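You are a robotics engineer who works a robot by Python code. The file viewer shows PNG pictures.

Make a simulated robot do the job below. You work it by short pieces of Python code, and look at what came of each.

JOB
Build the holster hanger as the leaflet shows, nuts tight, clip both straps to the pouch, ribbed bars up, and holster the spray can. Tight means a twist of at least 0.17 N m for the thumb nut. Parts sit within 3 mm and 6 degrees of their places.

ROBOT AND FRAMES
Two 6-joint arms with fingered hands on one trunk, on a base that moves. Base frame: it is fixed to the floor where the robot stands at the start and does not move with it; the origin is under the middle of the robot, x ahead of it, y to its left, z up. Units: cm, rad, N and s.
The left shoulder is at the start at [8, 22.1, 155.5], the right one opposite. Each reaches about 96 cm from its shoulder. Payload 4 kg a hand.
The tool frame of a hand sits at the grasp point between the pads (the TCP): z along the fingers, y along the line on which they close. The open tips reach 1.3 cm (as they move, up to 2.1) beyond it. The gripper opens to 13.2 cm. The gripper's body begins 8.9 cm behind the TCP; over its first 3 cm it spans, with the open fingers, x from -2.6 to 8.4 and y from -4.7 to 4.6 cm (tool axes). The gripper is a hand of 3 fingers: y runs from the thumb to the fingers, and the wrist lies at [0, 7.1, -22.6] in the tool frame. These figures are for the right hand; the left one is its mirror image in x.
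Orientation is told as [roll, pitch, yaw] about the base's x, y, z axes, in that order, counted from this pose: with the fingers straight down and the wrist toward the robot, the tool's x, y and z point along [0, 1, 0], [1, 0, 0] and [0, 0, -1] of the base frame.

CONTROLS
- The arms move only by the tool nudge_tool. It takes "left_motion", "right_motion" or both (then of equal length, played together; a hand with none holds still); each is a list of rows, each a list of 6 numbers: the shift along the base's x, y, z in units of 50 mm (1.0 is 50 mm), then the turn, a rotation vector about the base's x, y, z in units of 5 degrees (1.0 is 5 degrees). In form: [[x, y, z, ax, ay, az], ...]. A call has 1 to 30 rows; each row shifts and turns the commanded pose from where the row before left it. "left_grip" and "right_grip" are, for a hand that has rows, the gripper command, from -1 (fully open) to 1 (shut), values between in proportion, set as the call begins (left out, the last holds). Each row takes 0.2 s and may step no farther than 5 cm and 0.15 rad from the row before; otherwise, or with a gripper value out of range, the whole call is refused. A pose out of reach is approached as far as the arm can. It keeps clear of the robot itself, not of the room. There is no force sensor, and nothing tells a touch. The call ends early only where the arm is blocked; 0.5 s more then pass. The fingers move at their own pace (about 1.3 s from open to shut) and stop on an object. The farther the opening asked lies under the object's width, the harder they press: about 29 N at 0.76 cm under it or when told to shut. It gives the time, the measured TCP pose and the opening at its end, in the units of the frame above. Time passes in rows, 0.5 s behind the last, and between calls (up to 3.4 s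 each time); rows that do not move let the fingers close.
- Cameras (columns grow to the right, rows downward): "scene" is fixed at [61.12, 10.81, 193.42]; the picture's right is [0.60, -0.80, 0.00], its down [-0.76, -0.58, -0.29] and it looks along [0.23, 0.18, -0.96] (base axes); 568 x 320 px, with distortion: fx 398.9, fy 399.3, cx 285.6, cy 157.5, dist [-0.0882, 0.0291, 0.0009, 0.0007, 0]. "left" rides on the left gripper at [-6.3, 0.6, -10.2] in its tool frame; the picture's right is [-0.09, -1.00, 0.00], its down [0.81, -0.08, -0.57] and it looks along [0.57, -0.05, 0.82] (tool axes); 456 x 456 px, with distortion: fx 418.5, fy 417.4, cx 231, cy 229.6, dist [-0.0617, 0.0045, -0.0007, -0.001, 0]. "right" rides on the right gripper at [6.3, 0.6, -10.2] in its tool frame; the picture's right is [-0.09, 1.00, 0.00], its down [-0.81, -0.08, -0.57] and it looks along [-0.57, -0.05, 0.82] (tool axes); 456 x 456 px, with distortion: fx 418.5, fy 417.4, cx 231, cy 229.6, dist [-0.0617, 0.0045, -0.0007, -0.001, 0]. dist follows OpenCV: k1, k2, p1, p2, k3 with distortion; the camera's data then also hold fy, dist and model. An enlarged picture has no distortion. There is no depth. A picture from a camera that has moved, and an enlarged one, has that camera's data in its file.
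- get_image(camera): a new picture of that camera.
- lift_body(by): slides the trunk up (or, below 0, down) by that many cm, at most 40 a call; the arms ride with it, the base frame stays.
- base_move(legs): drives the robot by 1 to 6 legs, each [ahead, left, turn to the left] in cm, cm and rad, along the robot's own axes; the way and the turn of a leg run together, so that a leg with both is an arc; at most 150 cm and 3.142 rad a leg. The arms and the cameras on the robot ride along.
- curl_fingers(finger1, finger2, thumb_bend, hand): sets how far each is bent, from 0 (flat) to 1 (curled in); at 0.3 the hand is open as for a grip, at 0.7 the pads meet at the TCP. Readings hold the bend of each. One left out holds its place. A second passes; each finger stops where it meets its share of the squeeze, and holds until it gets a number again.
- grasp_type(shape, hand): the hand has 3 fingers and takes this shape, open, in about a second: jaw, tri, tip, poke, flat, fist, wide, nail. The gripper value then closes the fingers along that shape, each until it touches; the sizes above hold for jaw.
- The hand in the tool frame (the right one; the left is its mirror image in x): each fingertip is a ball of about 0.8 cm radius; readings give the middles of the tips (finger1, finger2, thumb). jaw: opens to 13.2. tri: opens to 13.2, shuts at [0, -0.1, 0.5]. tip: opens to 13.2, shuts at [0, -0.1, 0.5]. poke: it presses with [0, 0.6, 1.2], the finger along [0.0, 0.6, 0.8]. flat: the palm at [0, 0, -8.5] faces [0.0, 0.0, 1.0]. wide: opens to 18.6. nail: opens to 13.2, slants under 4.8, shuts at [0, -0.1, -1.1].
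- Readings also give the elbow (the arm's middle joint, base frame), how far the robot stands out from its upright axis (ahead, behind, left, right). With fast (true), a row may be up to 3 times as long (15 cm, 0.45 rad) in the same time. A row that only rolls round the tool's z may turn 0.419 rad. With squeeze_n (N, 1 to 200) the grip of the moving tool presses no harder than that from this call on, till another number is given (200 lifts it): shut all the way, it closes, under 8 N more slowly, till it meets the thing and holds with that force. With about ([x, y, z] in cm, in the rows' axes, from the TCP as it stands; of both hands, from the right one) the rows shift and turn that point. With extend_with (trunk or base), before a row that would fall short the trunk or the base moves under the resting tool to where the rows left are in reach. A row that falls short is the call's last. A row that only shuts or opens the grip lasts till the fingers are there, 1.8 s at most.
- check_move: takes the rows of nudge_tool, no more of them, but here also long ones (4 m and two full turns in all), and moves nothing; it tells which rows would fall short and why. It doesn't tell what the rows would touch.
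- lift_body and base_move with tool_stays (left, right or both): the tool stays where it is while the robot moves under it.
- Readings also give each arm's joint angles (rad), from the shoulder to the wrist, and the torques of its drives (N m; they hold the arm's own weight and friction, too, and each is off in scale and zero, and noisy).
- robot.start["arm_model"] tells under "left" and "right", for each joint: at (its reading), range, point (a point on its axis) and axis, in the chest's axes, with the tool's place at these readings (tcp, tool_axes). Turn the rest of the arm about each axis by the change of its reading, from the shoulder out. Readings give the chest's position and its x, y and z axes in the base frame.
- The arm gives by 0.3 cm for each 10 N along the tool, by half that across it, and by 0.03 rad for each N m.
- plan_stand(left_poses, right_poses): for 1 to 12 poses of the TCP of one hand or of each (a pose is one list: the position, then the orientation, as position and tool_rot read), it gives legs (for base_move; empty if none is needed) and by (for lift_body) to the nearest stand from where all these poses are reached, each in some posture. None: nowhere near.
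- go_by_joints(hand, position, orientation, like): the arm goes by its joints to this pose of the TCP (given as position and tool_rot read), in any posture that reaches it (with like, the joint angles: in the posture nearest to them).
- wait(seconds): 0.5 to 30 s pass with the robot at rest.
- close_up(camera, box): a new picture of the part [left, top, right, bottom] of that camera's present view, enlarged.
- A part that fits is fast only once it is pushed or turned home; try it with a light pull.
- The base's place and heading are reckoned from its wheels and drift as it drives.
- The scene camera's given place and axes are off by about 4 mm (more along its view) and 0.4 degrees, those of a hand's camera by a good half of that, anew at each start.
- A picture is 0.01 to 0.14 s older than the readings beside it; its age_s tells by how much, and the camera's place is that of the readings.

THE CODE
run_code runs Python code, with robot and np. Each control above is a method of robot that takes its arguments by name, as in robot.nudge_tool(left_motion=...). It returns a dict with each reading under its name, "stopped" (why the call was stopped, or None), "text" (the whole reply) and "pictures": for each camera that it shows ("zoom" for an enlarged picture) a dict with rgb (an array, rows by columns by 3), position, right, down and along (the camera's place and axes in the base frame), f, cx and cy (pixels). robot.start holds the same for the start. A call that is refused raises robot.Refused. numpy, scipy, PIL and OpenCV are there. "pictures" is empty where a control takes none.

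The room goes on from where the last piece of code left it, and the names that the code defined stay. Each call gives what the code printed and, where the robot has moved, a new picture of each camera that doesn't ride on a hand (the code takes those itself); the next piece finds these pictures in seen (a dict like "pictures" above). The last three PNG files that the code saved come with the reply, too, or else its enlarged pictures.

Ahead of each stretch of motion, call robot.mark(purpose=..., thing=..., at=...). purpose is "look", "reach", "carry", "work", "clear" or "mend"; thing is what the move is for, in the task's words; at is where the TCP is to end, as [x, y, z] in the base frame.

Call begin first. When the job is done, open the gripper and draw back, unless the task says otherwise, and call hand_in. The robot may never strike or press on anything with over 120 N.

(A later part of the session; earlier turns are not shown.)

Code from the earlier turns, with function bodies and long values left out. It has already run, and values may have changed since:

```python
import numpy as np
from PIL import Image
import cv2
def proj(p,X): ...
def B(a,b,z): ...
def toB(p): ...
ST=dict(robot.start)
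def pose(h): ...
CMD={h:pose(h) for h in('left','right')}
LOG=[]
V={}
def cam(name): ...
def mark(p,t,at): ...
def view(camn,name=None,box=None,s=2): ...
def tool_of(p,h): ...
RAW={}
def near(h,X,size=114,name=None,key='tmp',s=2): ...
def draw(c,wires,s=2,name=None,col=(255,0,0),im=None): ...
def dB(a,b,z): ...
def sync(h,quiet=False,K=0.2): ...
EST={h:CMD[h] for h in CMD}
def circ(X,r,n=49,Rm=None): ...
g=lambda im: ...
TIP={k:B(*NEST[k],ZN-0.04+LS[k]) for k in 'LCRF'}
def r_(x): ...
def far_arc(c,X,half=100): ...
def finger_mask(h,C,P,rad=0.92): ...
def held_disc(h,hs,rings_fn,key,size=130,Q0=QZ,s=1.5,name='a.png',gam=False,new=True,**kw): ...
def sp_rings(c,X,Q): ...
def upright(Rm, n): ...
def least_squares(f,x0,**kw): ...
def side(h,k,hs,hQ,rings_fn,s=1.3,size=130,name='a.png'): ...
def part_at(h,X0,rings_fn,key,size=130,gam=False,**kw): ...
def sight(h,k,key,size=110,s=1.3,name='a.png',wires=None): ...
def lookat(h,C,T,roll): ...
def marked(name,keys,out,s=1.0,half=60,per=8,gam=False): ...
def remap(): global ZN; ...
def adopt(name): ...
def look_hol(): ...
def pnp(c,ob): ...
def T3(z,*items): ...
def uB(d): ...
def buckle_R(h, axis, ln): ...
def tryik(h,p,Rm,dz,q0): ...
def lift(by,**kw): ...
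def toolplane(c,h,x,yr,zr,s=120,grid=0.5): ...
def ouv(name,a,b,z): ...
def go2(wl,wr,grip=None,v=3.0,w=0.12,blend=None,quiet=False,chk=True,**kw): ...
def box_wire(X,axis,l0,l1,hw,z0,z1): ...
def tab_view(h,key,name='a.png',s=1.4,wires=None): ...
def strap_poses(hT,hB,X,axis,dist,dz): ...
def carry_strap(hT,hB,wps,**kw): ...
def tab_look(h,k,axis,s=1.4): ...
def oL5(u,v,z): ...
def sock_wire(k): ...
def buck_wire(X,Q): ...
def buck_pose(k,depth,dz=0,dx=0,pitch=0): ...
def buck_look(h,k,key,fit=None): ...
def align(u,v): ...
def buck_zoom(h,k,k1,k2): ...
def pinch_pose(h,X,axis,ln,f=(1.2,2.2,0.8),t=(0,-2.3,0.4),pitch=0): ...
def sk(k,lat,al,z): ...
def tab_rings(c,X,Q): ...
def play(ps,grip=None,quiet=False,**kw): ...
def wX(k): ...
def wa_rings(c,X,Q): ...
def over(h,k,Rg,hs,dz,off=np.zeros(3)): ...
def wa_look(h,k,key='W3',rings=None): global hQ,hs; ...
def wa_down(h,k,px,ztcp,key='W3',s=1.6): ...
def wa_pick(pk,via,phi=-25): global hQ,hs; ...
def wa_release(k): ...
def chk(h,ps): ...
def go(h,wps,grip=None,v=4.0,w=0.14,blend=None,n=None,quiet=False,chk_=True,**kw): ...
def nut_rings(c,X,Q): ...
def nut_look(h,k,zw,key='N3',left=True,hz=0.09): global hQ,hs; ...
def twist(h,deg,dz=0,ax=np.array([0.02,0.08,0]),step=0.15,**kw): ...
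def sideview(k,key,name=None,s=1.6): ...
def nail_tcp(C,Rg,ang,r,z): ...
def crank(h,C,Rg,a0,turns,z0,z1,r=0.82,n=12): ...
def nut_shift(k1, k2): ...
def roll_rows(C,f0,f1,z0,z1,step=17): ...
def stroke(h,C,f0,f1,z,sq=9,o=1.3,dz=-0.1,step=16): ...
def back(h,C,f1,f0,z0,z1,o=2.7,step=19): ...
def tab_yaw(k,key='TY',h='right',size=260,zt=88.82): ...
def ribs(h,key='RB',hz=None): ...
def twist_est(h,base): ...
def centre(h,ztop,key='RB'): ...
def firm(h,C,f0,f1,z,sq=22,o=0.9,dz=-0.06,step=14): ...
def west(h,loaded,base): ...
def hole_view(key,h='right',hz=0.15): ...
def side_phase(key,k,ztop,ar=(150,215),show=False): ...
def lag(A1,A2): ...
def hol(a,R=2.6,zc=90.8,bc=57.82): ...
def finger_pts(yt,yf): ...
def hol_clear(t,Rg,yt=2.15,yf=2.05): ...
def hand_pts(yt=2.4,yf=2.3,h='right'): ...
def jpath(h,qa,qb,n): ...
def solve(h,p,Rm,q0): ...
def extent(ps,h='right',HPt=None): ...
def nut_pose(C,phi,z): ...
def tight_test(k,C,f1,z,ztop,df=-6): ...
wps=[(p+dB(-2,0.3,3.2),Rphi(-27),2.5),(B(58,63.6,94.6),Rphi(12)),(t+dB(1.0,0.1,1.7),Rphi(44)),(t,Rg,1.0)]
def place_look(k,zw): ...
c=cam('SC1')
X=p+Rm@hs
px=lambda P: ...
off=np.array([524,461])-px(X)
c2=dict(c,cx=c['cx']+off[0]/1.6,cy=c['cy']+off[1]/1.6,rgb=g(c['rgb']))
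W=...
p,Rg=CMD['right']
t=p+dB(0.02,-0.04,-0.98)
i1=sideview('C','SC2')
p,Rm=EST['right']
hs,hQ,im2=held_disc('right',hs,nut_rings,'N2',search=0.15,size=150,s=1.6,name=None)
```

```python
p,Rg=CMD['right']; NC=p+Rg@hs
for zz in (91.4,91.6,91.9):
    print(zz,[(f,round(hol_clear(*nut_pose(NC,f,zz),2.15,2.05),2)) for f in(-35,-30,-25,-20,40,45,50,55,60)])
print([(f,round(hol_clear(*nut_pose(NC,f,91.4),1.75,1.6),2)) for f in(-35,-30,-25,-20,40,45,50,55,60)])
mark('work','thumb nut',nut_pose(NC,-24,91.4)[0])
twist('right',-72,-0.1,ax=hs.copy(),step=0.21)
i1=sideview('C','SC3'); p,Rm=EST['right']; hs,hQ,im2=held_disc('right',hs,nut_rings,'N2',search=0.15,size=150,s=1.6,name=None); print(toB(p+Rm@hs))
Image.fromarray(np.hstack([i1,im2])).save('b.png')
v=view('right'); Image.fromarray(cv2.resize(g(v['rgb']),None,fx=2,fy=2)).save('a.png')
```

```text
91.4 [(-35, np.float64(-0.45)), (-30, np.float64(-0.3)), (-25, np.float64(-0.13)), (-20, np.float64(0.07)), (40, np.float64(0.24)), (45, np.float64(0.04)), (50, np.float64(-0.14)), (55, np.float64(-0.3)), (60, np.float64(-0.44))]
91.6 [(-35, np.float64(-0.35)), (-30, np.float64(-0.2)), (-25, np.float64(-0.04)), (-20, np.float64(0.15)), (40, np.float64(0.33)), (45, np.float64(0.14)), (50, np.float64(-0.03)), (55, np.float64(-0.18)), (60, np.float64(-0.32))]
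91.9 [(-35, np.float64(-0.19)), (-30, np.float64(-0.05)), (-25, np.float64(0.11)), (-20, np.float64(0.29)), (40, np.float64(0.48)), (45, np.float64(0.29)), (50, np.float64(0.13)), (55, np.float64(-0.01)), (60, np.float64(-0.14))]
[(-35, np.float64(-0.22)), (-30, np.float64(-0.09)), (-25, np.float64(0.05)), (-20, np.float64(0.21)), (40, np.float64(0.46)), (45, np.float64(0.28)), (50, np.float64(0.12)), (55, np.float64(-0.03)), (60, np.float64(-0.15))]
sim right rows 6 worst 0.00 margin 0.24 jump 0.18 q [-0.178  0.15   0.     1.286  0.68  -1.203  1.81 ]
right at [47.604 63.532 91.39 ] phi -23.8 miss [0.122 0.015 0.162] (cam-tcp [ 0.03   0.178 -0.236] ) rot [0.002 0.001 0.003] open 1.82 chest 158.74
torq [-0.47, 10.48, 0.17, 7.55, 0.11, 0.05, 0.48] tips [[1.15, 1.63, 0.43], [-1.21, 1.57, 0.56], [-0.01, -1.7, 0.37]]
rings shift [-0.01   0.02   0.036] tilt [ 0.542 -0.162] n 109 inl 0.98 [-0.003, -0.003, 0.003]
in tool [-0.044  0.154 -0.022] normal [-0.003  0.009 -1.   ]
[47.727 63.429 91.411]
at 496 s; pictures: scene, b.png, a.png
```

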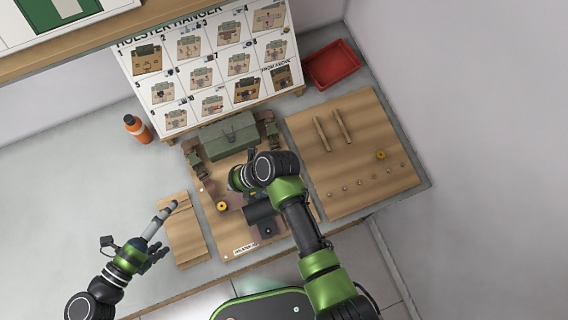

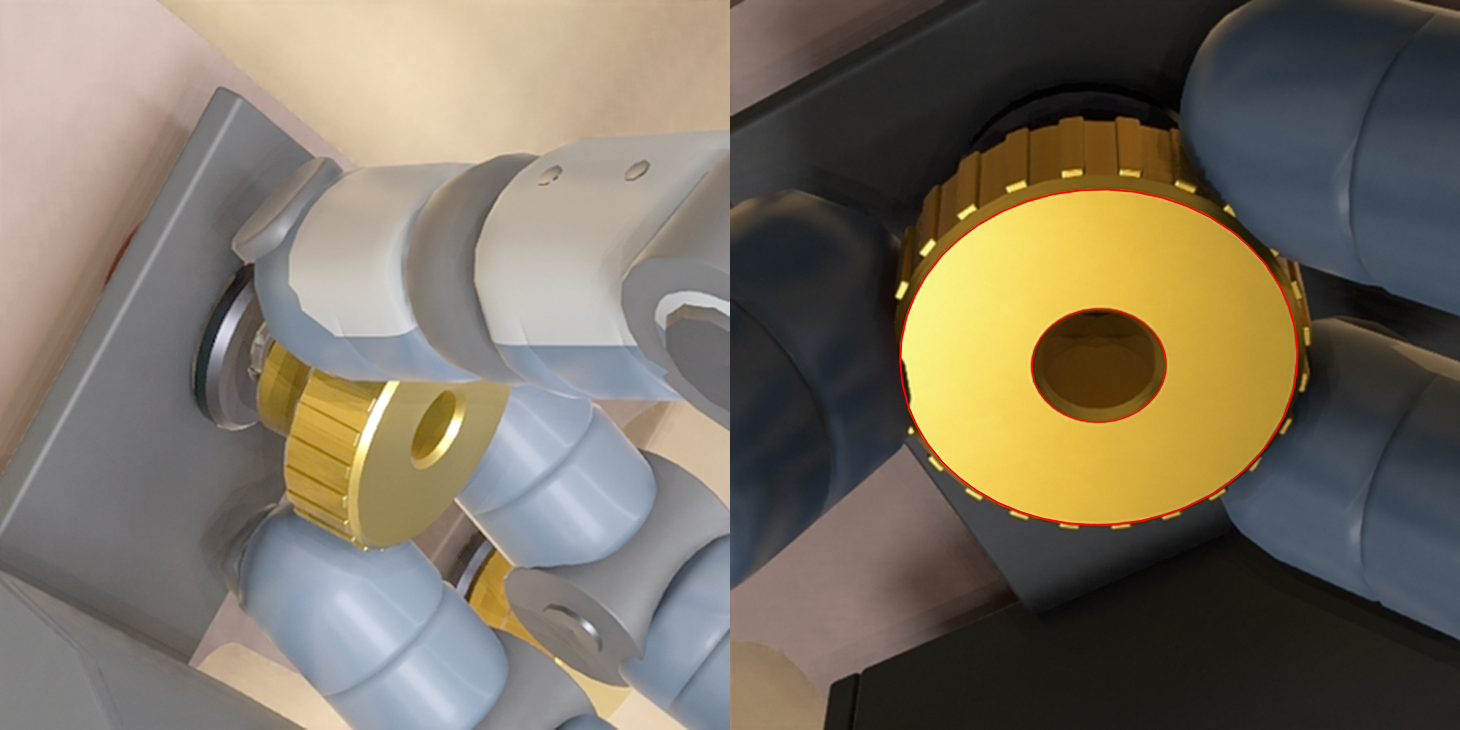

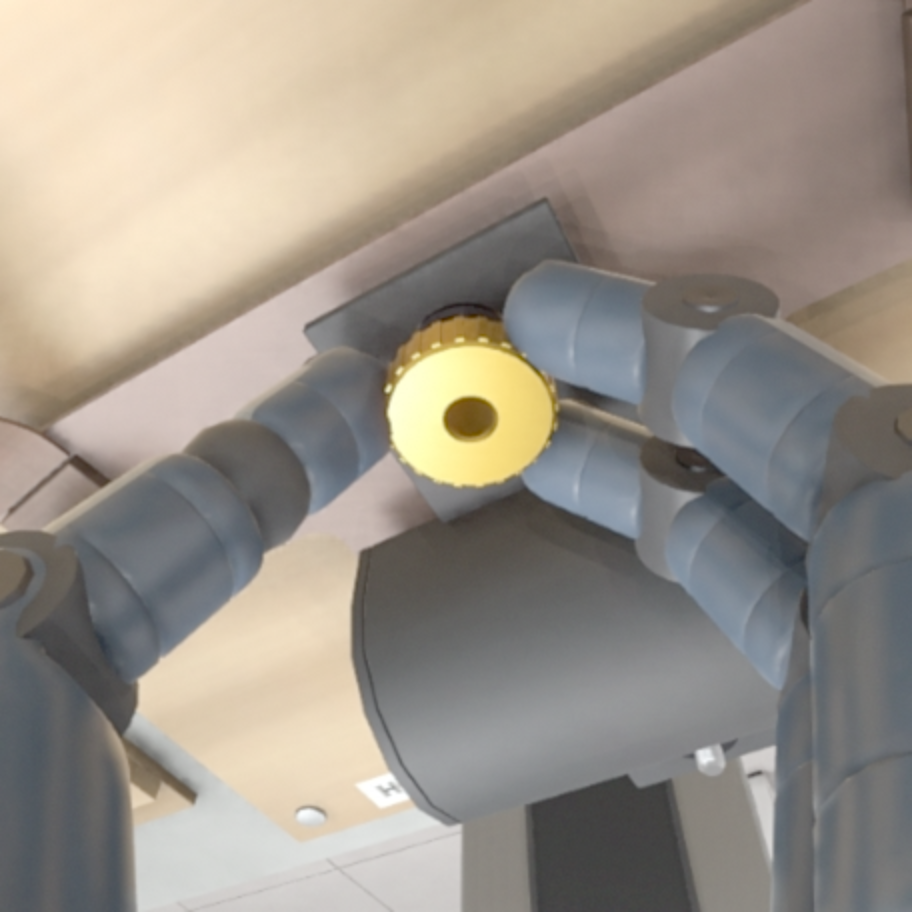

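```python
TURN={'C':72.,'F':0.}
def open_fix(ztop,K=0.6):
    """with fingers open: correct my bookkeeping and return the nut's centre"""
    global NC
    sync('right',True,K=0); p,Rg=CMD['right']; e=(tool_of(RAW['right'],'right')[0]+pose('right')[0])/2-p
    CMD['right']=(p+[0,0,0.5*e[2]],Rg)
    X=centre('right',ztop); p,Rg=CMD['right']; d=p+Rg@X-NC; d[2]=0
    if np.linalg.norm(d)<0.45: NC=NC+K*d
    return X,e
def cycle(k,f0,f1,fprev,ztop,hz=0.45,sq=9,o=2.7,verbose=True):
    zz=ztop+hz
    back('right',NC,fprev,f0,CMD['right'][0][2],zz,o=o,step=20)
    tips=np.array(ST['right_fingertips'])[:,1]
    X,e=open_fix(ztop)
    stroke('right',NC,f0,f1,zz,sq=sq,dz=-0.03,step=16); TURN[k]+=f0-f1
    t2=np.array(ST['right_fingertips']); miss=toB(pose('right')[0]-CMD['right'][0])
    print('%4d open'%TURN[k],tips.round(1),'nut',X[:2].round(2),'ez %.2f'%e[2],'| shut',t2[:,1].round(2),'tq',ST['right_joint torques'][4:],'miss',miss.round(2))
    return t2,miss
NC=B(47.73,63.43,91.5); ztop=91.55
mark('work','thumb nut',nut_pose(NC,-26,91.7)[0])
fprev=-24
for i in range(3):
    cycle('C',51,-26,fprev,ztop); fprev=-26; ztop-=0.02
X=centre('right',ztop); i1=sideview('C','SC4'); Image.fromarray(np.hstack([i1,cv2.resize(V['RB']['rgb'],i1.shape[:2])])).save('b.png'); print(X,ST['time_s'])
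```

```text
149 open [ 2.1  2.1 -2.2] nut [0.03 0.11] ez -0.03 | shut [ 1.63  1.66 -1.61] tq [0.35, 0.29, 0.45] miss [0.06 0.02 0.11]
 226 open [ 2.1  2.1 -2.2] nut [0.03 0.11] ez -0.00 | shut [ 1.48  1.66 -1.69] tq [0.62, 0.05, 0.44] miss [ 0.   -0.05  0.18]
 303 open [ 2.1  2.1 -2.2] nut [0.03 0.09] ez -0.03 | shut [ 1.6   1.62 -1.73] tq [0.42, 0.58, 0.34] miss [ 0.11 -0.01  0.06]
[0.033 0.112 0.44 ] 506.7
at 507 s; pictures: scene, b.png
```

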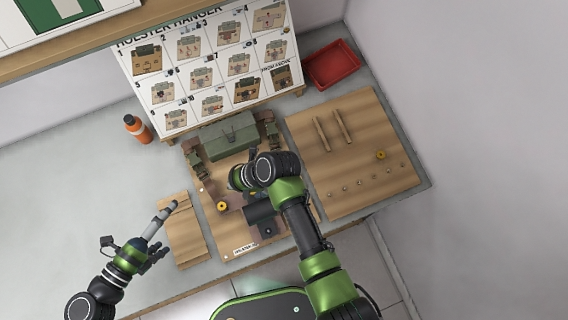

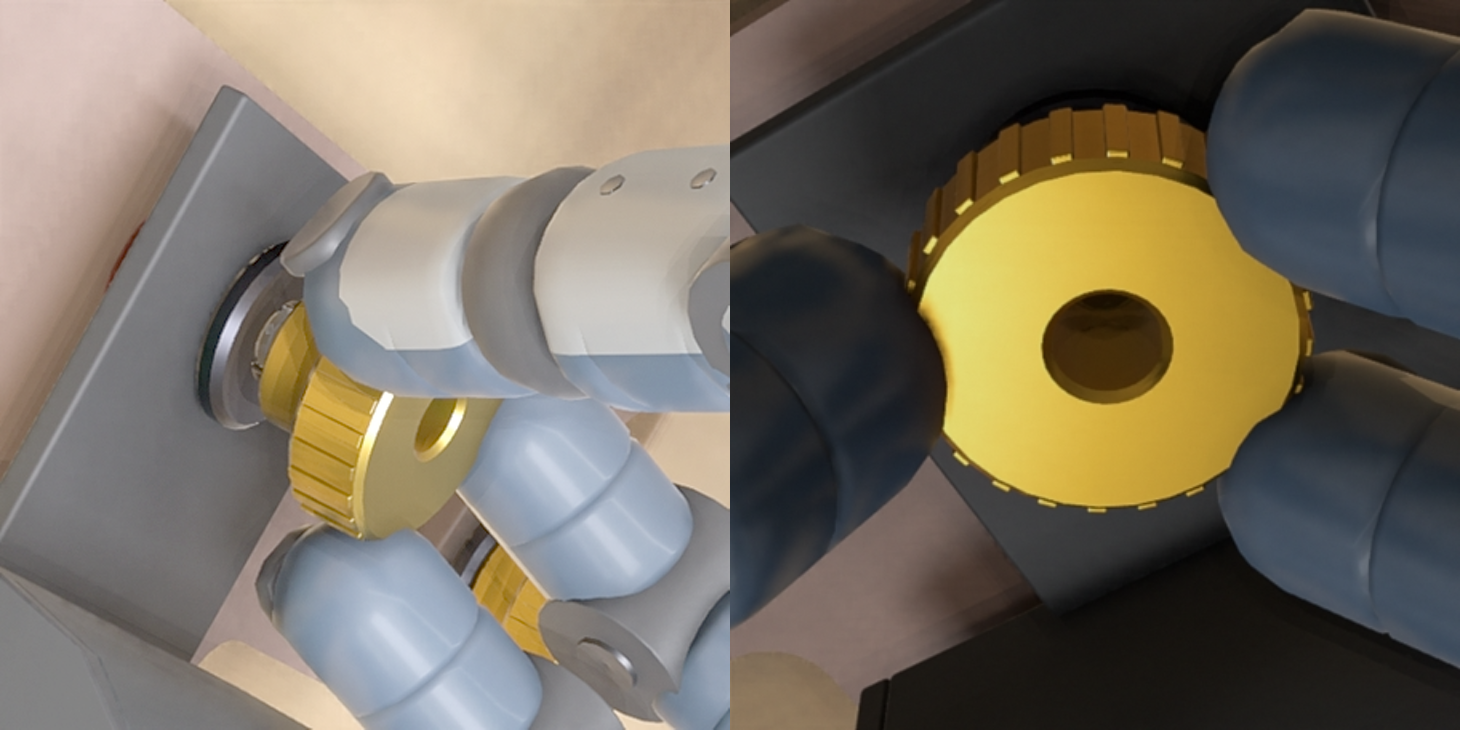

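```python
HIST={'C':[],'F':[]}
def cycle(k,f0,f1,fprev,ztop,hz=0.45,sq=9,o=2.7,rec=True):
    zz=ztop+hz
    back('right',NC,fprev,f0,CMD['right'][0][2],zz,o=o,step=20)
    tips=np.array(ST['right_fingertips'])[:,1]
    X,e=open_fix(ztop)
    if rec: HIST[k].append((TURN[k],sideview(k,'SX'),V['RB']['rgb'].copy()))
    stroke('right',NC,f0,f1,zz,sq=sq,dz=-0.03,step=16); TURN[k]+=f0-f1
    t2=np.array(ST['right_fingertips']); miss=toB(pose('right')[0]-CMD['right'][0])
    print('%4d open'%TURN[k],tips.round(1),'nut',X[:2].round(2),'ez %.2f'%e[2],'| shut',t2[:,1].round(2),'tq',ST['right_joint torques'][4:],'miss',miss.round(2))
    return t2,miss
for i in range(5):
    cycle('C',51,-26,fprev,ztop,hz=0.42); ztop-=0.015
H=HIST['C']; Image.fromarray(np.hstack([H[0][1],H[-1][1]])).save('b.png'); Image.fromarray(cv2.resize(g(np.hstack([H[0][2],H[-1][2]])),None,fx=1.5,fy=1.5)).save('a.png')
```

```text
380 open [ 1.9  2.1 -2.1] nut [0.04 0.05] ez 0.06 | shut [ 1.6   1.61 -1.77] tq [0.55, 0.27, 0.31] miss [ 0.07 -0.05 -0.  ]
 457 open [ 2.2  2.1 -2.2] nut [0.02 0.14] ez 0.04 | shut [ 1.53  1.63 -1.67] tq [0.29, 0.47, 0.5] miss [ 0.05  0.02 -0.08]
 534 open [ 2.2  2.1 -2.3] nut [0.01 0.01] ez 0.03 | shut [ 1.57  1.55 -1.67] tq [0.56, 0.43, 0.56] miss [0.14 0.04 0.07]
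 611 open [ 2.1  2.1 -2.2] nut [0.03 0.14] ez -0.06 | shut [ 1.52  1.51 -1.68] tq [0.6, 0.54, 0.53] miss [-0.08 -0.11 -0.07]
 688 open [ 2.2  2.1 -2.2] nut [-0.03  0.05] ez 0.01 | shut [ 1.65  1.57 -1.67] tq [0.76, 0.37, 0.49] miss [ 0.06 -0.12 -0.  ]
at 524 s; pictures: scene, b.png, a.png
```

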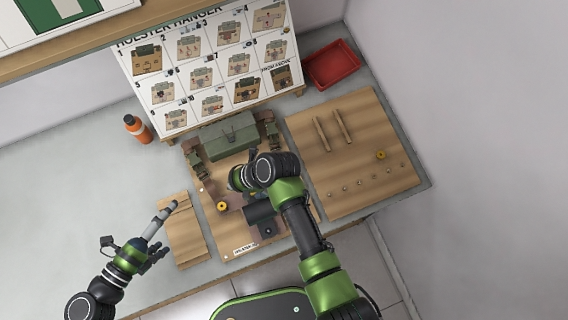

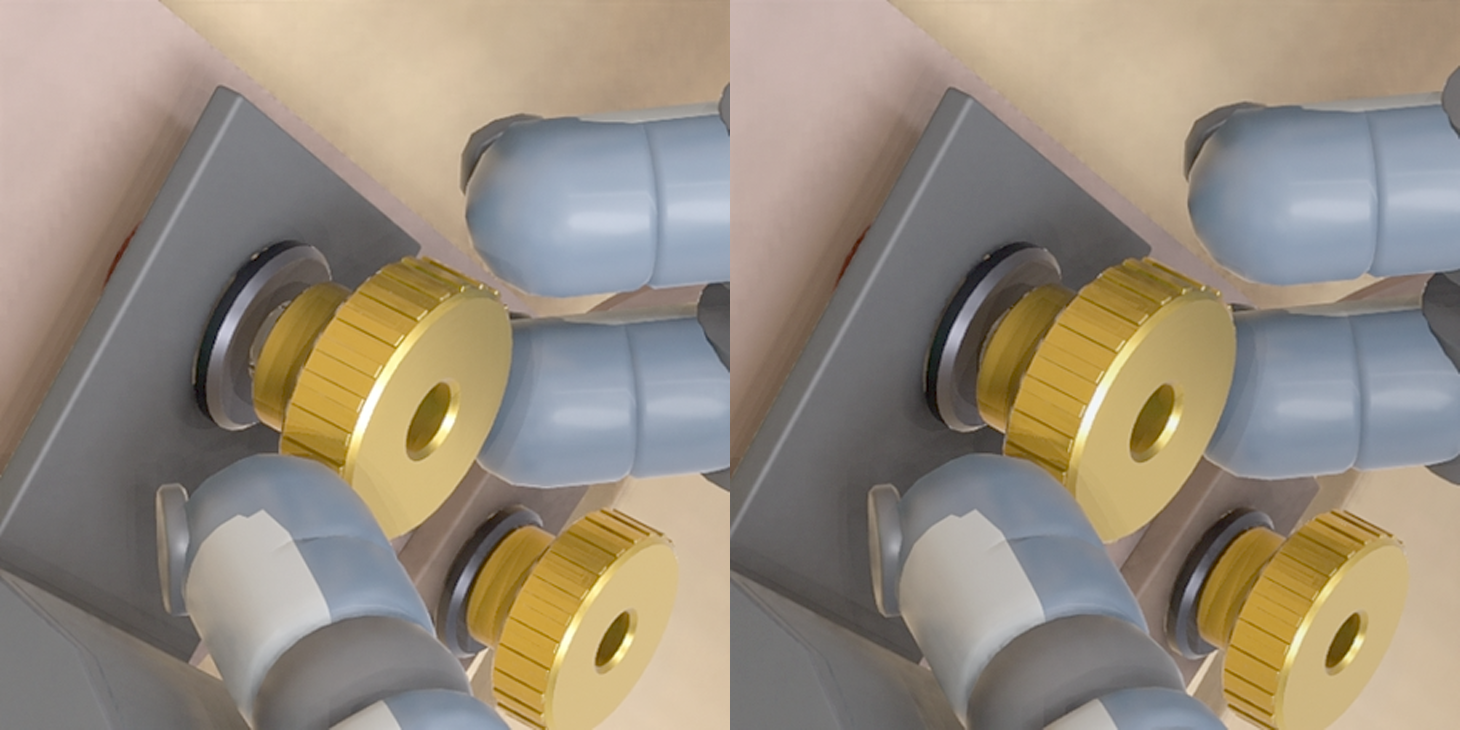

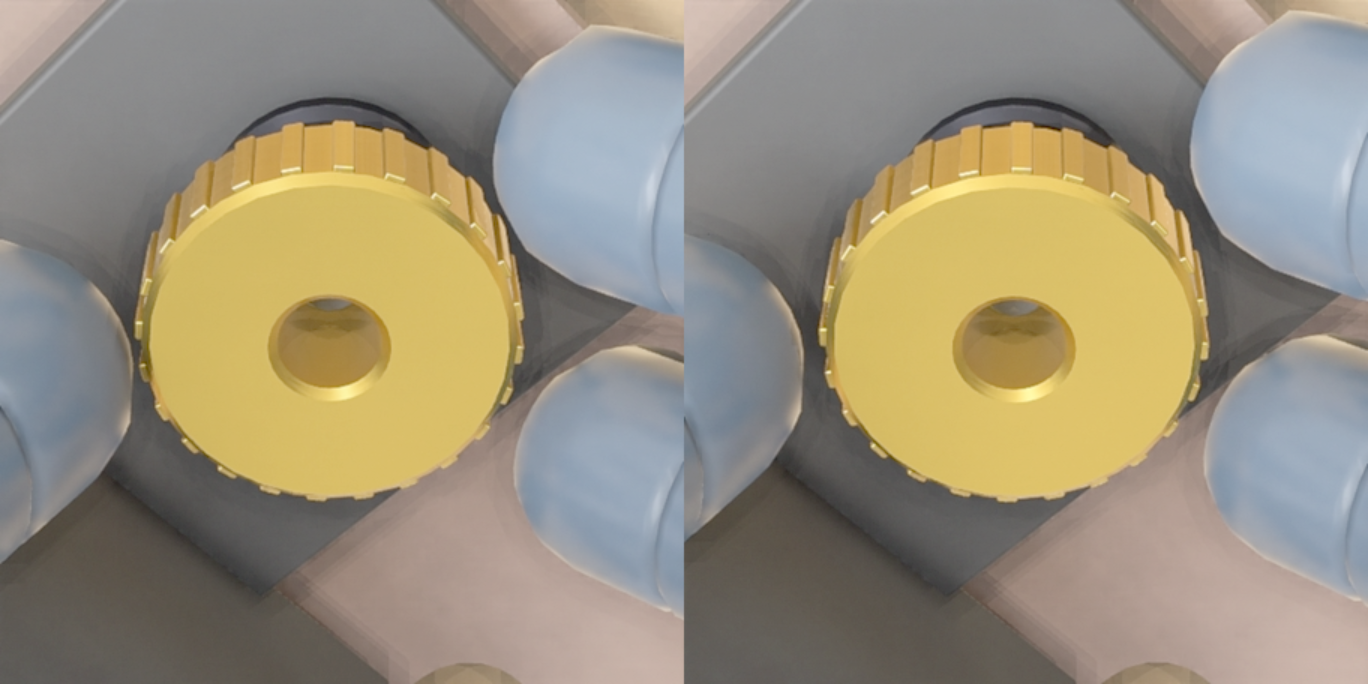

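```python
ztop=91.40
for i in range(9):
    t2,miss=cycle('C',50,-25,fprev,ztop,hz=0.42); fprev=-25; ztop-=0.02
    if abs(t2[0,1]-t2[1,1])>0.4 or np.linalg.norm(miss)>0.35: print('check'); break
H=HIST['C']; Image.fromarray(np.hstack([H[-5][1],H[-1][1]])).save('b.png'); Image.fromarray(cv2.resize(g(np.hstack([H[-5][2],H[-1][2]])),None,fx=1.5,fy=1.5)).save('a.png')
```

```text
763 open [ 2.1  2.1 -2.2] nut [-0.03  0.04] ez -0.06 | shut [ 1.55  1.53 -1.8 ] tq [0.4, -0.03, 0.57] miss [ 0.17 -0.11  0.11]
 838 open [ 2.1  2.1 -2.2] nut [0.18 0.21] ez 0.01 | shut [ 1.54  1.62 -1.77] tq [0.56, 0.3, 0.47] miss [ 0.12 -0.31  0.12]
check
at 531 s; pictures: scene, b.png, a.png
```

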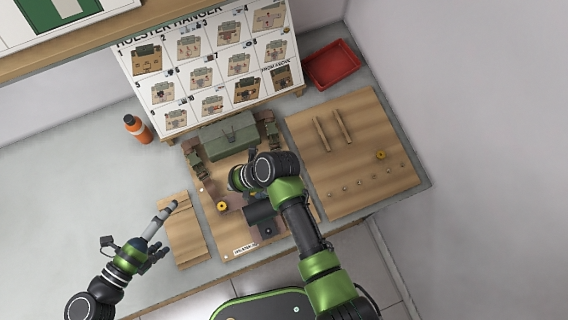

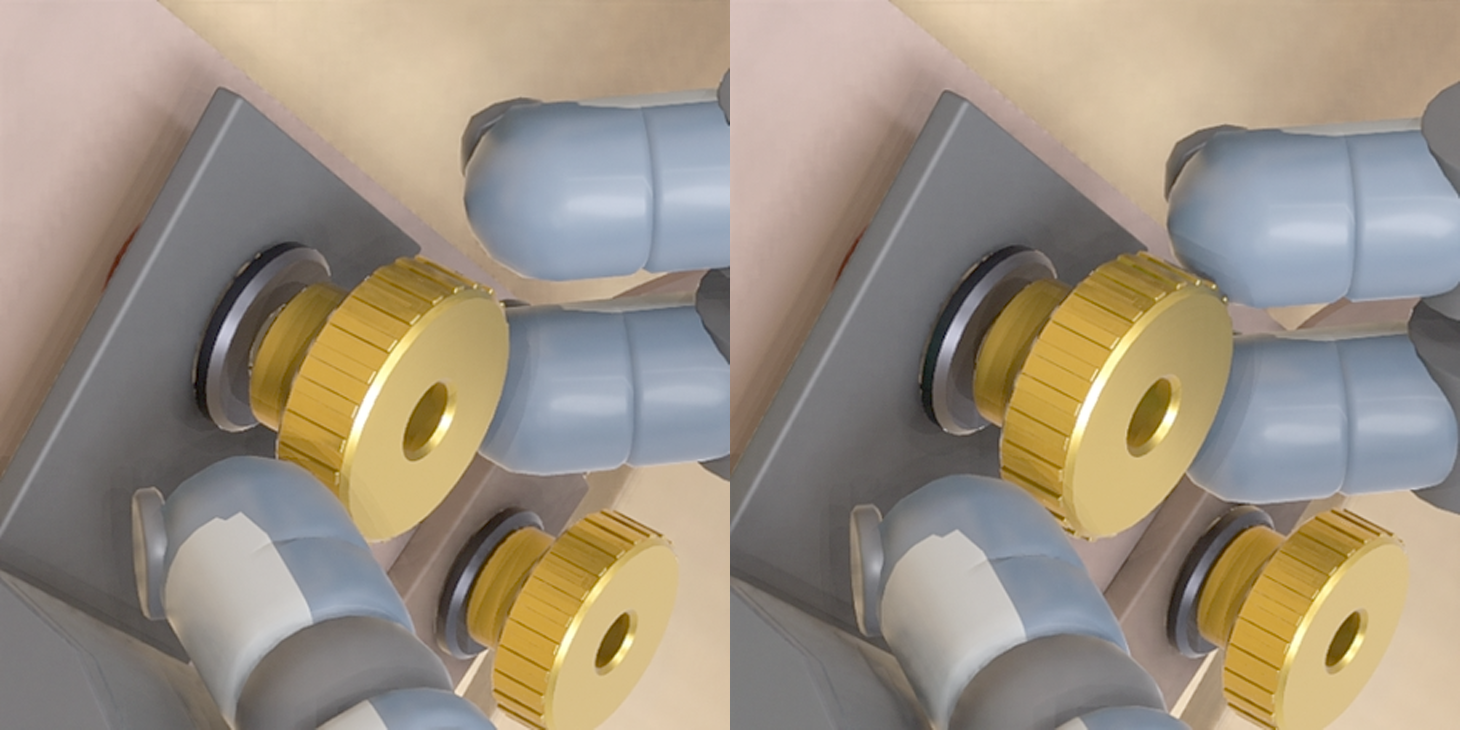

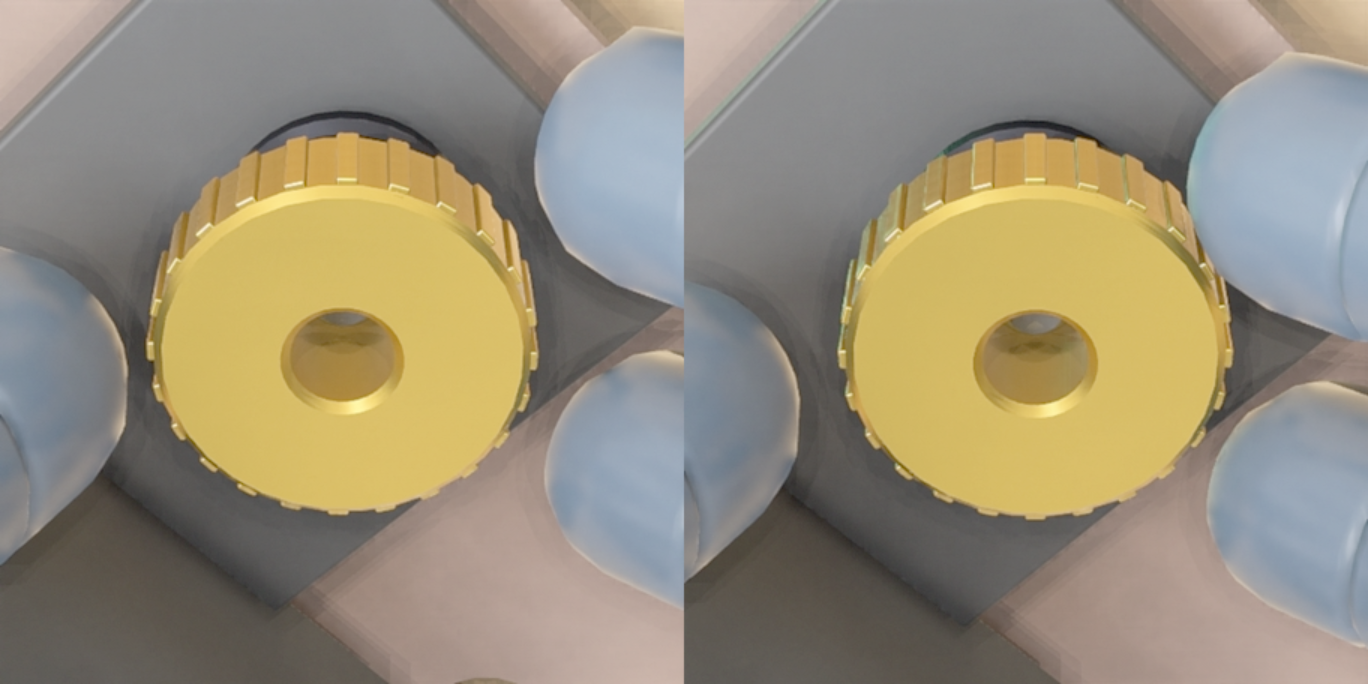

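```python
def open_fix(ztop,K=0.7):
    global NC
    sync('right',True,K=0); p,Rg=CMD['right']; e=(tool_of(RAW['right'],'right')[0]+pose('right')[0])/2-p
    CMD['right']=(p+0.5*e,Rg); NC=NC+0.5*np.r_[e[:2],0]
    X=centre('right',ztop); p,Rg=CMD['right']; d=p+Rg@X-NC; d[2]=0
    if np.linalg.norm(d)<0.45: NC=NC+K*d
    return X,e
for i in range(8):
    t2,miss=cycle('C',50,-25,fprev,ztop,hz=0.42); fprev=-25; ztop-=0.02
    if abs(t2[0,1]-t2[1,1])>0.4 or np.linalg.norm(miss)>0.5: print('check'); break
print(ztop,toB(NC))
H=HIST['C']; Image.fromarray(np.hstack([H[-5][1],H[-1][1]])).save('b.png'); Image.fromarray(cv2.resize(g(np.hstack([H[-5][2],H[-1][2]])),None,fx=1.5,fy=1.5)).save('a.png')
```

```text
913 open [ 2.1  2.2 -2.3] nut [-0.03  0.07] ez -0.01 | shut [ 1.57  1.63 -1.71] tq [0.56, 0.14, 0.46] miss [ 0.02 -0.05 -0.04]
 988 open [ 2.1  2.2 -2.3] nut [0.   0.12] ez -0.11 | shut [ 1.62  1.57 -1.71] tq [0.48, 0.36, 0.4] miss [0.05 0.08 0.02]
1063 open [ 2.   2.1 -2.2] nut [0.05 0.15] ez -0.01 | shut [ 1.62  1.64 -1.72] tq [0.48, 0.42, 0.44] miss [0.11 0.05 0.07]
1138 open [ 2.2  2.1 -2.2] nut [-0.05  0.12] ez 0.02 | shut [ 1.65  1.47 -1.7 ] tq [0.17, 0.73, 0.32] miss [-0.01 -0.09 -0.01]
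1213 open [ 2.2  2.1 -2.2] nut [-0.04  0.08] ez -0.00 | shut [ 1.6   1.59 -1.69] tq [0.24, 0.2, 0.56] miss [ 0.06 -0.08  0.04]
1288 open [ 2.1  2.  -2.2] nut [0.08 0.1 ] ez -0.02 | shut [ 1.56  1.66 -1.74] tq [0.37, 0.04, 0.43] miss [-0.01 -0.05 -0.08]
1363 open [ 2.1  2.1 -2.1] nut [0.02 0.1 ] ez -0.09 | shut [ 1.65  1.49 -1.73] tq [0.33, 0.31, 0.53] miss [-0.03 -0.01  0.03]
1438 open [ 2.   2.2 -2.3] nut [0.02 0.12] ez 0.01 | shut [ 1.59  1.49 -1.7 ] tq [0.38, -0.22, 0.59] miss [-0.06 -0.11  0.01]
91.20000000000005 [47.752 63.461 91.5  ]
at 561 s; pictures: scene, b.png, a.png
```

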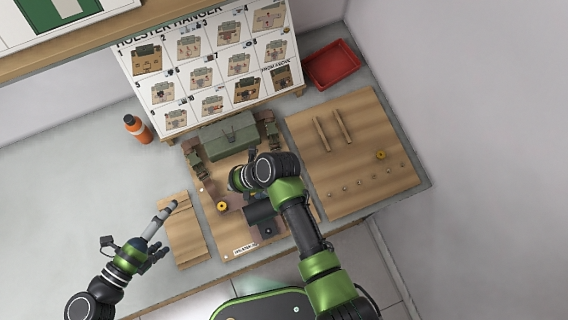

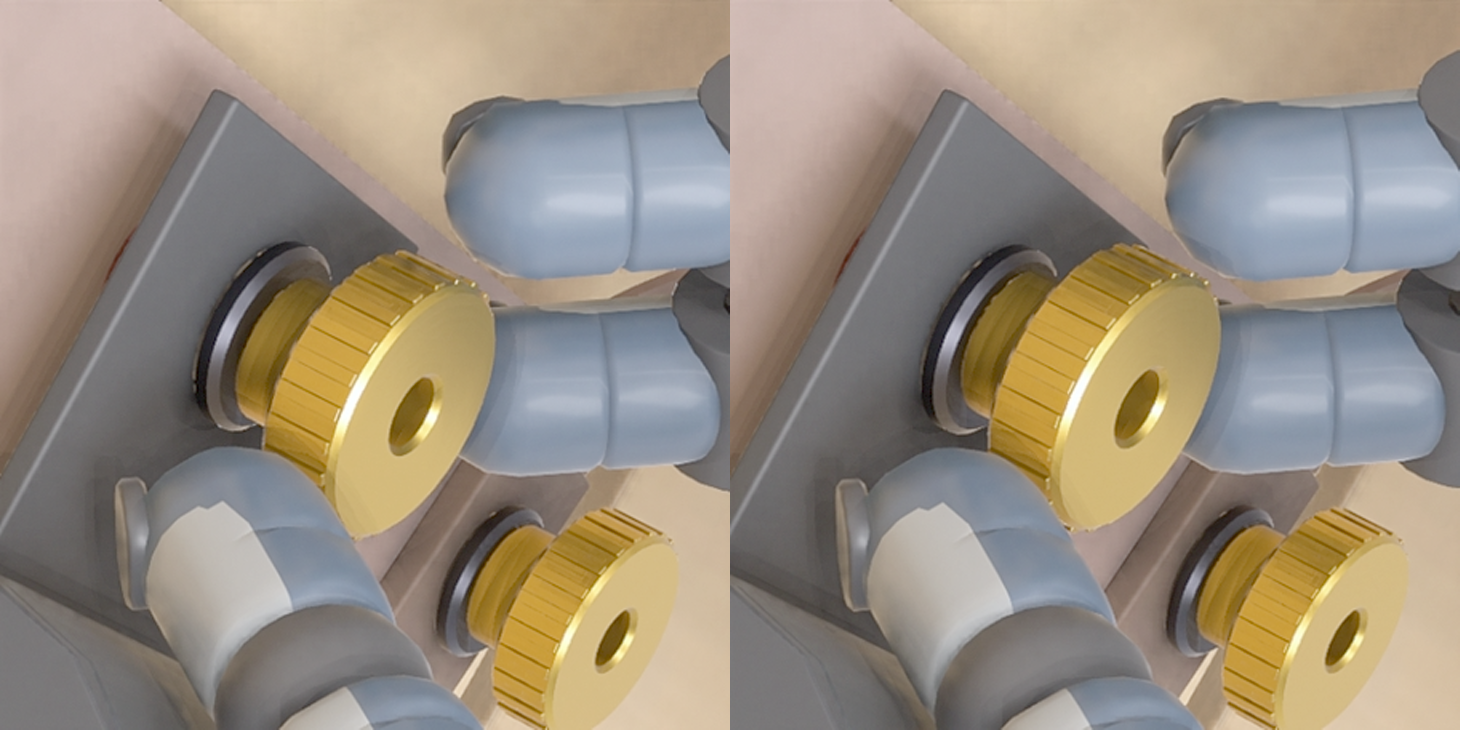

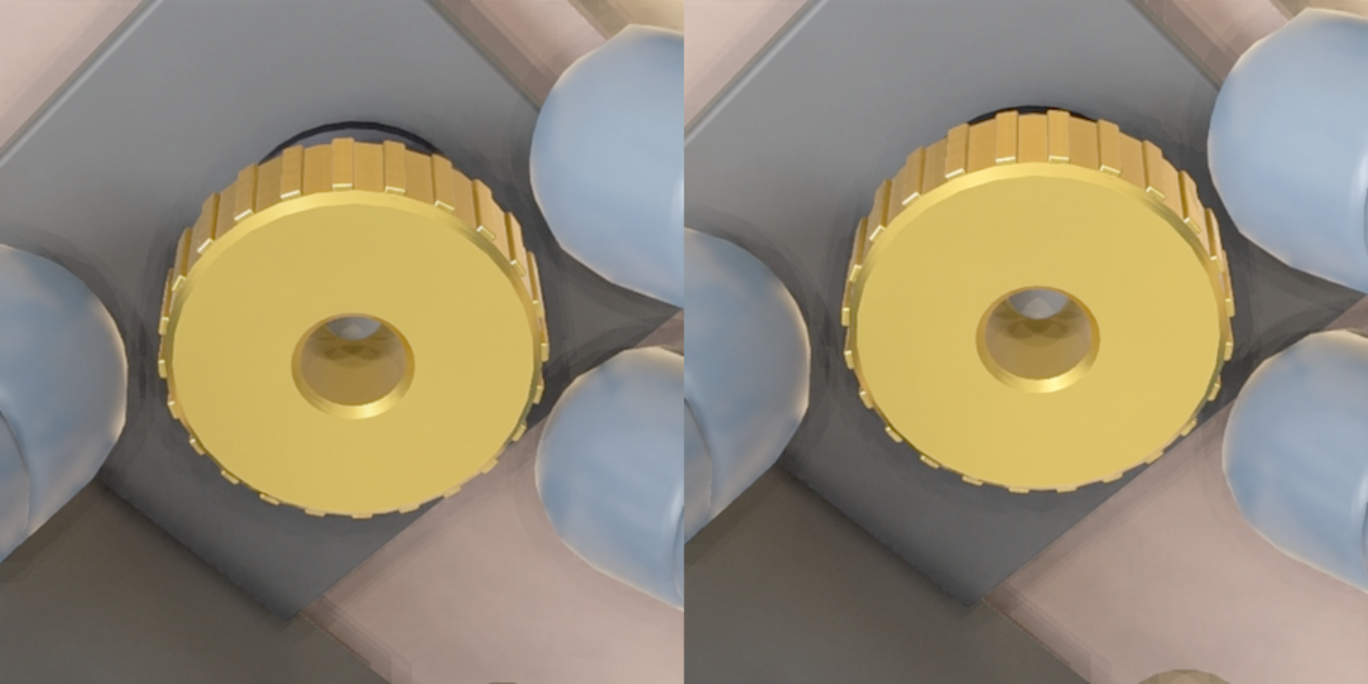

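```python
PH={'C':[],'F':[]}
def cycle2(k,f0,f1,fprev,ztop,hz=0.35,sq=14,o=2.7,oc=1.1,step=14):
    zz=ztop+hz
    back('right',NC,fprev,f0,CMD['right'][0][2],zz,o=o,step=20)
    tips=np.array(ST['right_fingertips'])[:,1]
    X,e=open_fix(ztop); r=ribs('right','RB',hz)
    sh=(r[0]-PH[k][-1][0])%15 if PH[k] else np.nan
    HIST[k].append((TURN[k],sideview(k,'SX'),V['RB']['rgb'].copy()))
    exp=PH[k][-1][1]%15 if PH[k] else np.nan
    PH[k].append((r[0],f0-f1))
    firm('right',NC,f0,f1,zz,sq=sq,o=oc,dz=-0.03,step=step); TURN[k]+=f0-f1
    t2=np.array(ST['right_fingertips']); miss=toB(pose('right')[0]-CMD['right'][0])
    print('%4d open'%TURN[k],tips.round(1),'nut',r[2],'last shift %.1f (%.0f)'%(sh,exp),'| shut',t2[:,1].round(2),t2[:,2].round(2),'tq',ST['right_joint torques'][4:],'miss',miss.round(2))
    return t2,miss
for i in range(4):
    t2,miss=cycle2('C',47,-23,fprev,ztop); fprev=-23; ztop-=0.01
    if abs(t2[0,1]-t2[1,1])>0.4 or np.linalg.norm(miss)>0.4: print('check'); break
H=HIST['C']; Image.fromarray(np.hstack([H[-1][1],sideview('C','SX')])).save('b.png')
```

```text
1508 open [ 2.2  2.1 -2.2] nut [0.02 0.07 0.32] last shift nan (nan) | shut [ 1.51  1.54 -1.64] [0.51 0.49 0.39] tq [0.14, 0.17, 0.56] miss [-0.09 -0.05 -0.03]
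1578 open [ 2.1  2.1 -2.2] nut [0.06 0.16 0.28] last shift 8.9 (10) | shut [ 1.57  1.43 -1.72] [0.57 0.52 0.42] tq [0.36, 0.89, 0.29] miss [ 0.03 -0.    0.02]
1648 open [ 2.1  2.1 -2.2] nut [0.04 0.09 0.29] last shift 9.2 (10) | shut [ 1.34  1.46 -1.73] [0.4  0.39 0.33] tq [0.31, 0.14, 0.79] miss [-0.01  0.1   0.08]
1718 open [ 2.2  2.1 -2.2] nut [-0.01  0.12  0.29] last shift 14.6 (10) | shut [ 1.49  1.49 -1.68] [0.41 0.51 0.3 ] tq [-0.1, 0.24, 0.74] miss [-0.05 -0.04  0.09]
at 578 s; pictures: scene, b.png
```

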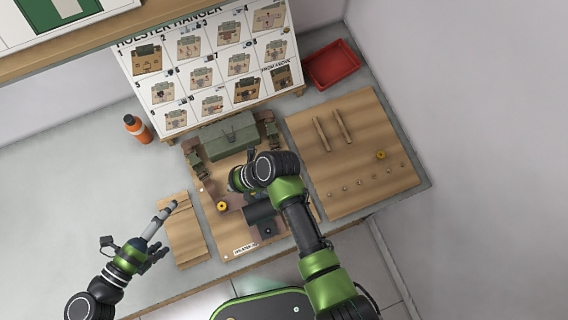

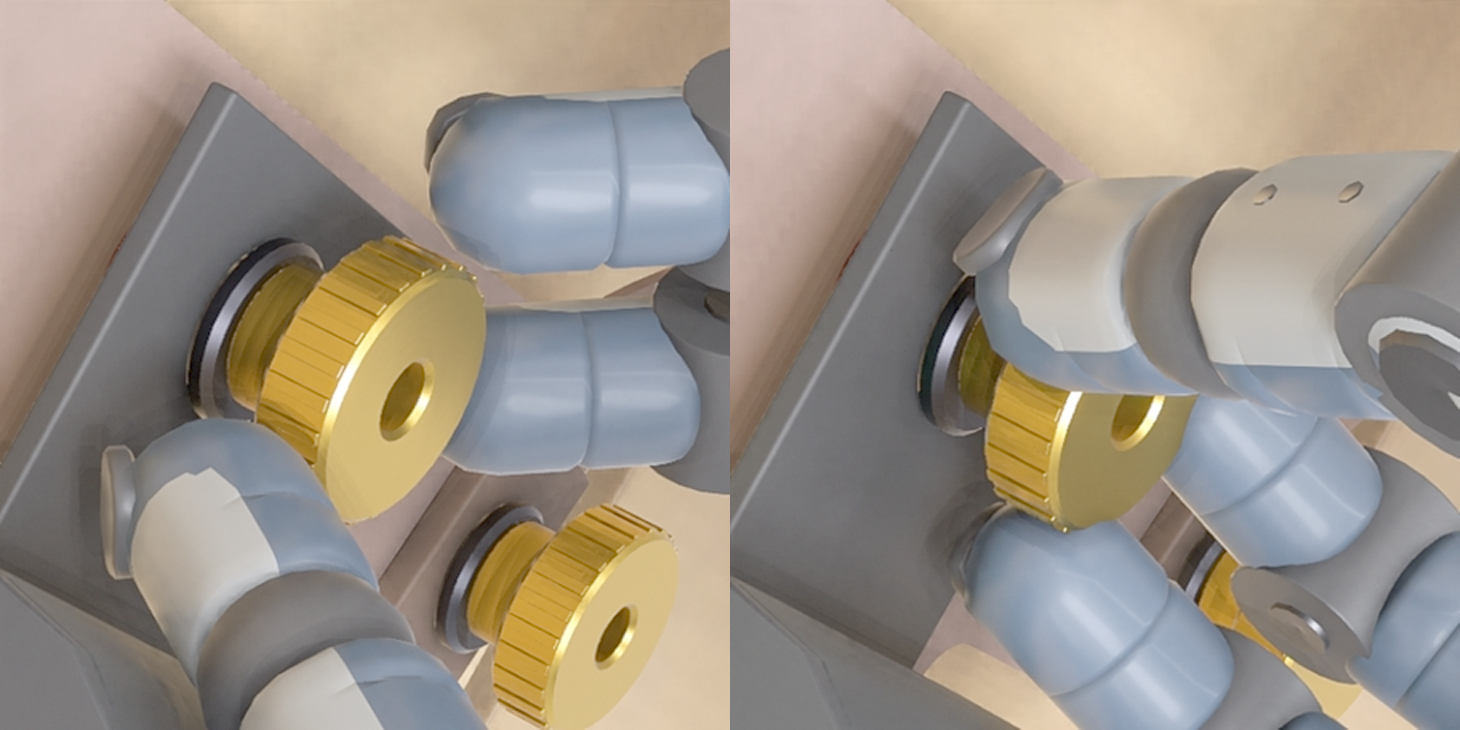

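```python
ztop=91.15
t2,miss=cycle2('C',41,-14,fprev,ztop,hz=0.15,sq=29,o=2.8,oc=0.6,step=10); fprev=-20
tl=tight_test('C',NC,-14,CMD['right'][0][2],ztop)
```

```text
1773 open [ 2.2  2.2 -2.2] nut [0.03 0.07 0.09] last shift 9.2 (10) | shut [ 1.56  1.39 -1.65] [0.41 0.42 0.14] tq [0.36, -0.05, 0.84] miss [-0.11 -0.1  -0.01]
side lag (-7.25, np.float64(0.37)) slip in hand -0.6 [ 0.02  0.12 -0.01] 
 [0.07, 11.79, 0.22, 8.81, 0.36, -0.05, 0.84] [0.63, 12.09, -0.2, 9.27, 0.09, -0.1, 0.9] [[1.27, 1.42, 0.47], [-1.18, 1.39, 0.42], [-0.05, -1.65, 0.14]] miss [-0.106 -0.095  0.02 ]
at 582 s; pictures: scene, b.png, a.png
```

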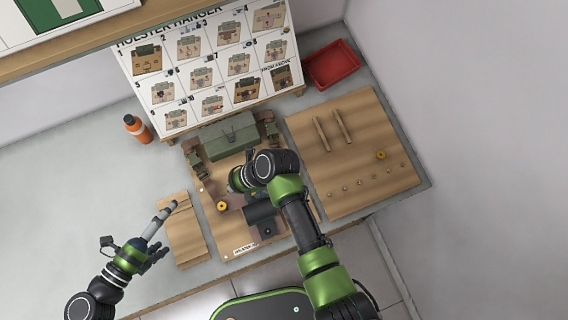

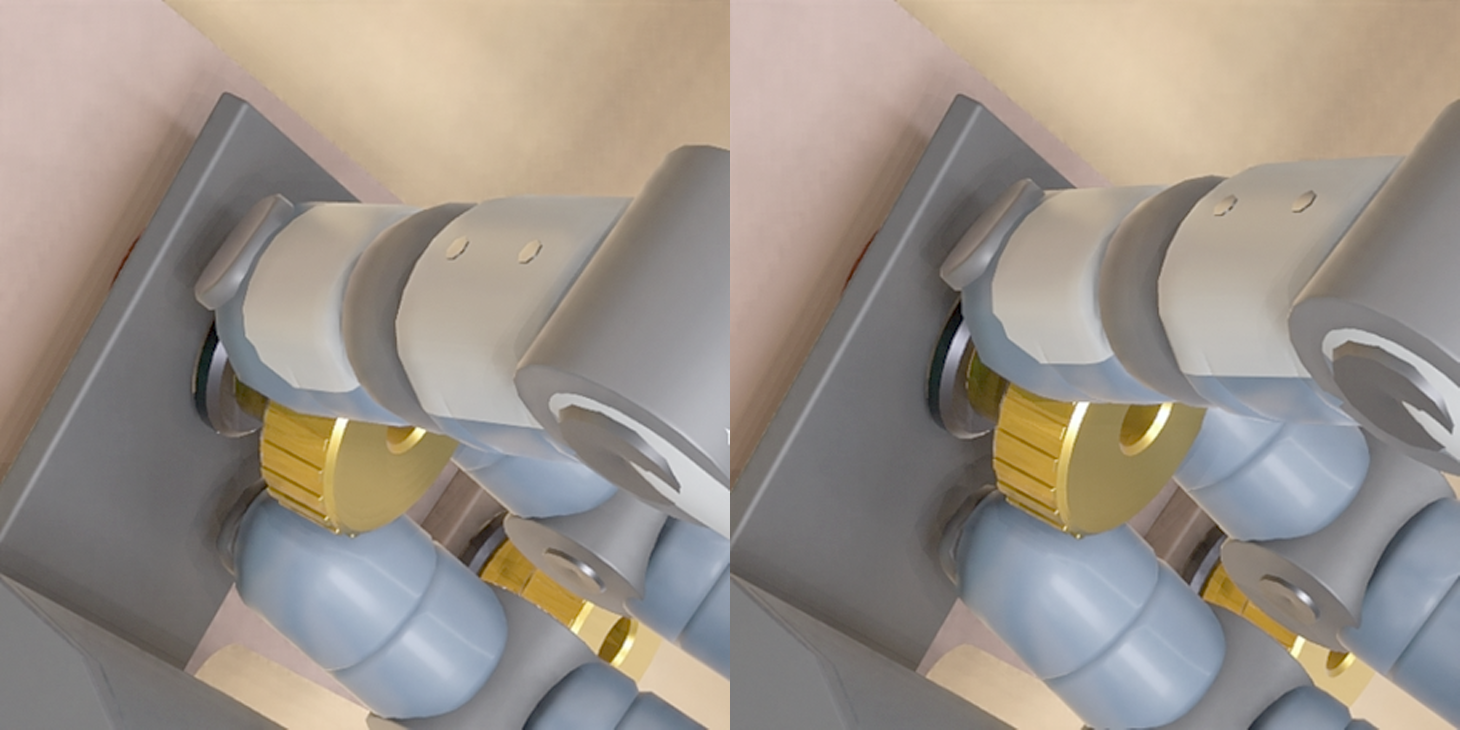

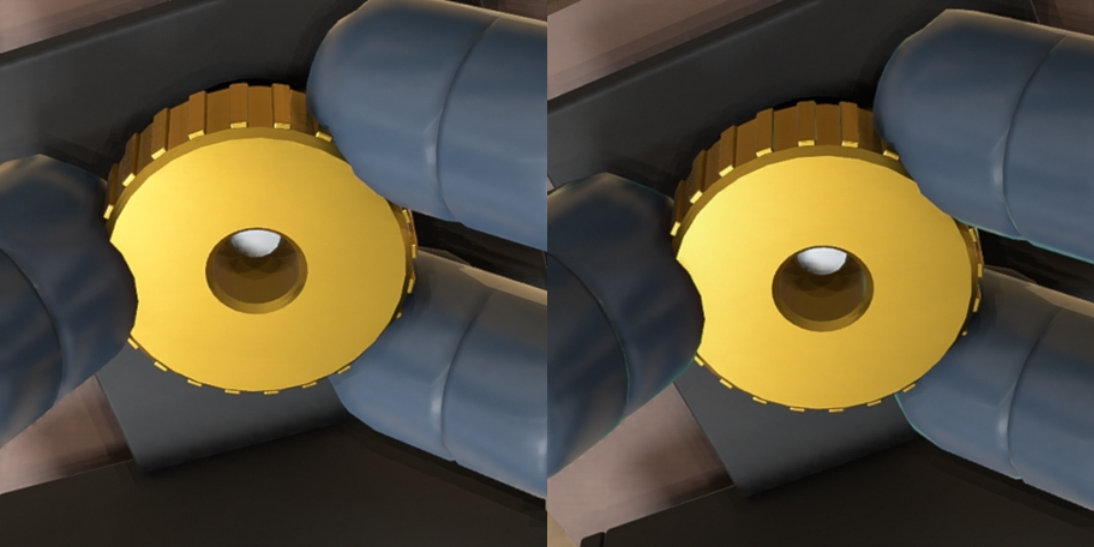

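```python
import re,ast
def logvals(t,key):
    m=re.search(key+r': (\[.*?\])\n',t+'\n'); return np.array(ast.literal_eval(m.group(1))) if m else None
rows_=[]
for t in LOG[-60:]:
    q=logvals(t,'right_joint angles'); tq=logvals(t,'right_joint torques'); ft=logvals(t,'right_fingertips') if False else None
    op=float(re.search(r'right_opening: ([\d.]+)',t).group(1)); rows_.append((q,tq,op))
closed=[(q,tq) for q,tq,op in rows_ if op<2.1 and q[6]>1.5 and q[6]<2.0]
T=np.array([x[1] for x in closed]); print(len(T)); base=T[3:-8].mean(0); print(base.round(2),T[3:-8].std(0).round(2))
print(np.corrcoef(T[3:-8][:,[0,4,6]].T).round(2))
for x in T[-9:]: print(x,west('right',x,base))
print([west('right',x,base)[5] for x in T[3:-8]])
```

```text
24
[-1.32 12.17  0.21  9.35  0.47  0.37  0.46] [0.44 0.77 0.19 0.51 0.16 0.19 0.09]
[[ 1.   -0.6   0.04]
 [-0.6   1.    0.14]
 [ 0.04  0.14  1.  ]]
[-0.21 10.98  0.1   8.51  0.24  0.2   0.56] [-0.65  1.39  1.04  0.03 -0.01  0.07]
[-0.76 11.66 -0.23  9.49  0.37  0.04  0.43] [-1.    1.34 -1.35  0.02  0.   -0.13]
[-0.74 12.35  0.05  9.63  0.33  0.31  0.53] [-0.28  1.24 -1.38  0.   -0.    0.06]
[-1.09 11.64  0.08  8.46  0.38 -0.22  0.59] [-1.98  1.33 -0.93  0.   -0.03 -0.1 ]
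[-1.44 11.75 -0.1   8.65  0.14  0.17  0.56] [-0.59  1.2   0.49 -0.04 -0.01  0.02]
[ 0.35 14.2   0.48 10.58  0.36  0.89  0.29] [ 2.27  1.   -2.03  0.04 -0.    0.08]
[-1.72 11.49 -0.22  9.38  0.31  0.14  0.79] [-1.58  1.19 -1.24 -0.05  0.01  0.22]
[-0.02 12.26  0.26  8.67 -0.1   0.24  0.74] [-0.53  3.13 -0.88 -0.02 -0.03  0.25]
[ 0.07 11.79  0.22  8.81  0.36 -0.05  0.84] [-2.08  2.35 -2.2   0.03 -0.03  0.23]
[np.float64(-0.03), np.float64(-0.19), np.float64(0.07), np.float64(0.11), np.float64(0.12), np.float64(0.02), np.float64(-0.04), np.float64(-0.01), np.float64(-0.07), np.float64(-0.04), np.float64(-0.0), np.float64(0.01), np.float64(0.07)]
at 582 s; pictures: none, as the robot has not moved
```

```python
t2,miss=cycle2('C',38,-14,fprev,ztop,hz=0.15,sq=29,o=2.9,oc=0.6,step=10); fprev=-20
tl=tight_test('C',NC,-14,CMD['right'][0][2],ztop); print(west('right',tl,base))
```

```text
1825 open [ 1.8  1.8 -2. ] nut [0.15 0.05 0.12] last shift 6.0 (10) | shut [ 1.51  1.4  -1.54] [0.45 0.57 0.32] tq [0.31, 0.22, 0.83] miss [-0.14  0.05  0.02]
side lag (2.25, np.float64(0.43)) slip in hand 0.1 [0.08 0.17 0.  ] 
 [-0.92, 13.09, 0.16, 9.25, 0.31, 0.22, 0.83] [0.61, 12.7, -0.03, 9.37, -0.23, 0.53, 0.64] [[1.13, 1.51, 0.45], [-1.21, 1.4, 0.57], [0.06, -1.54, 0.32]] miss [-0.124  0.066  0.03 ]
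[-0.21  2.69 -1.92 -0.02 -0.03  0.29]
at 586 s; pictures: scene, b.png, a.png
```

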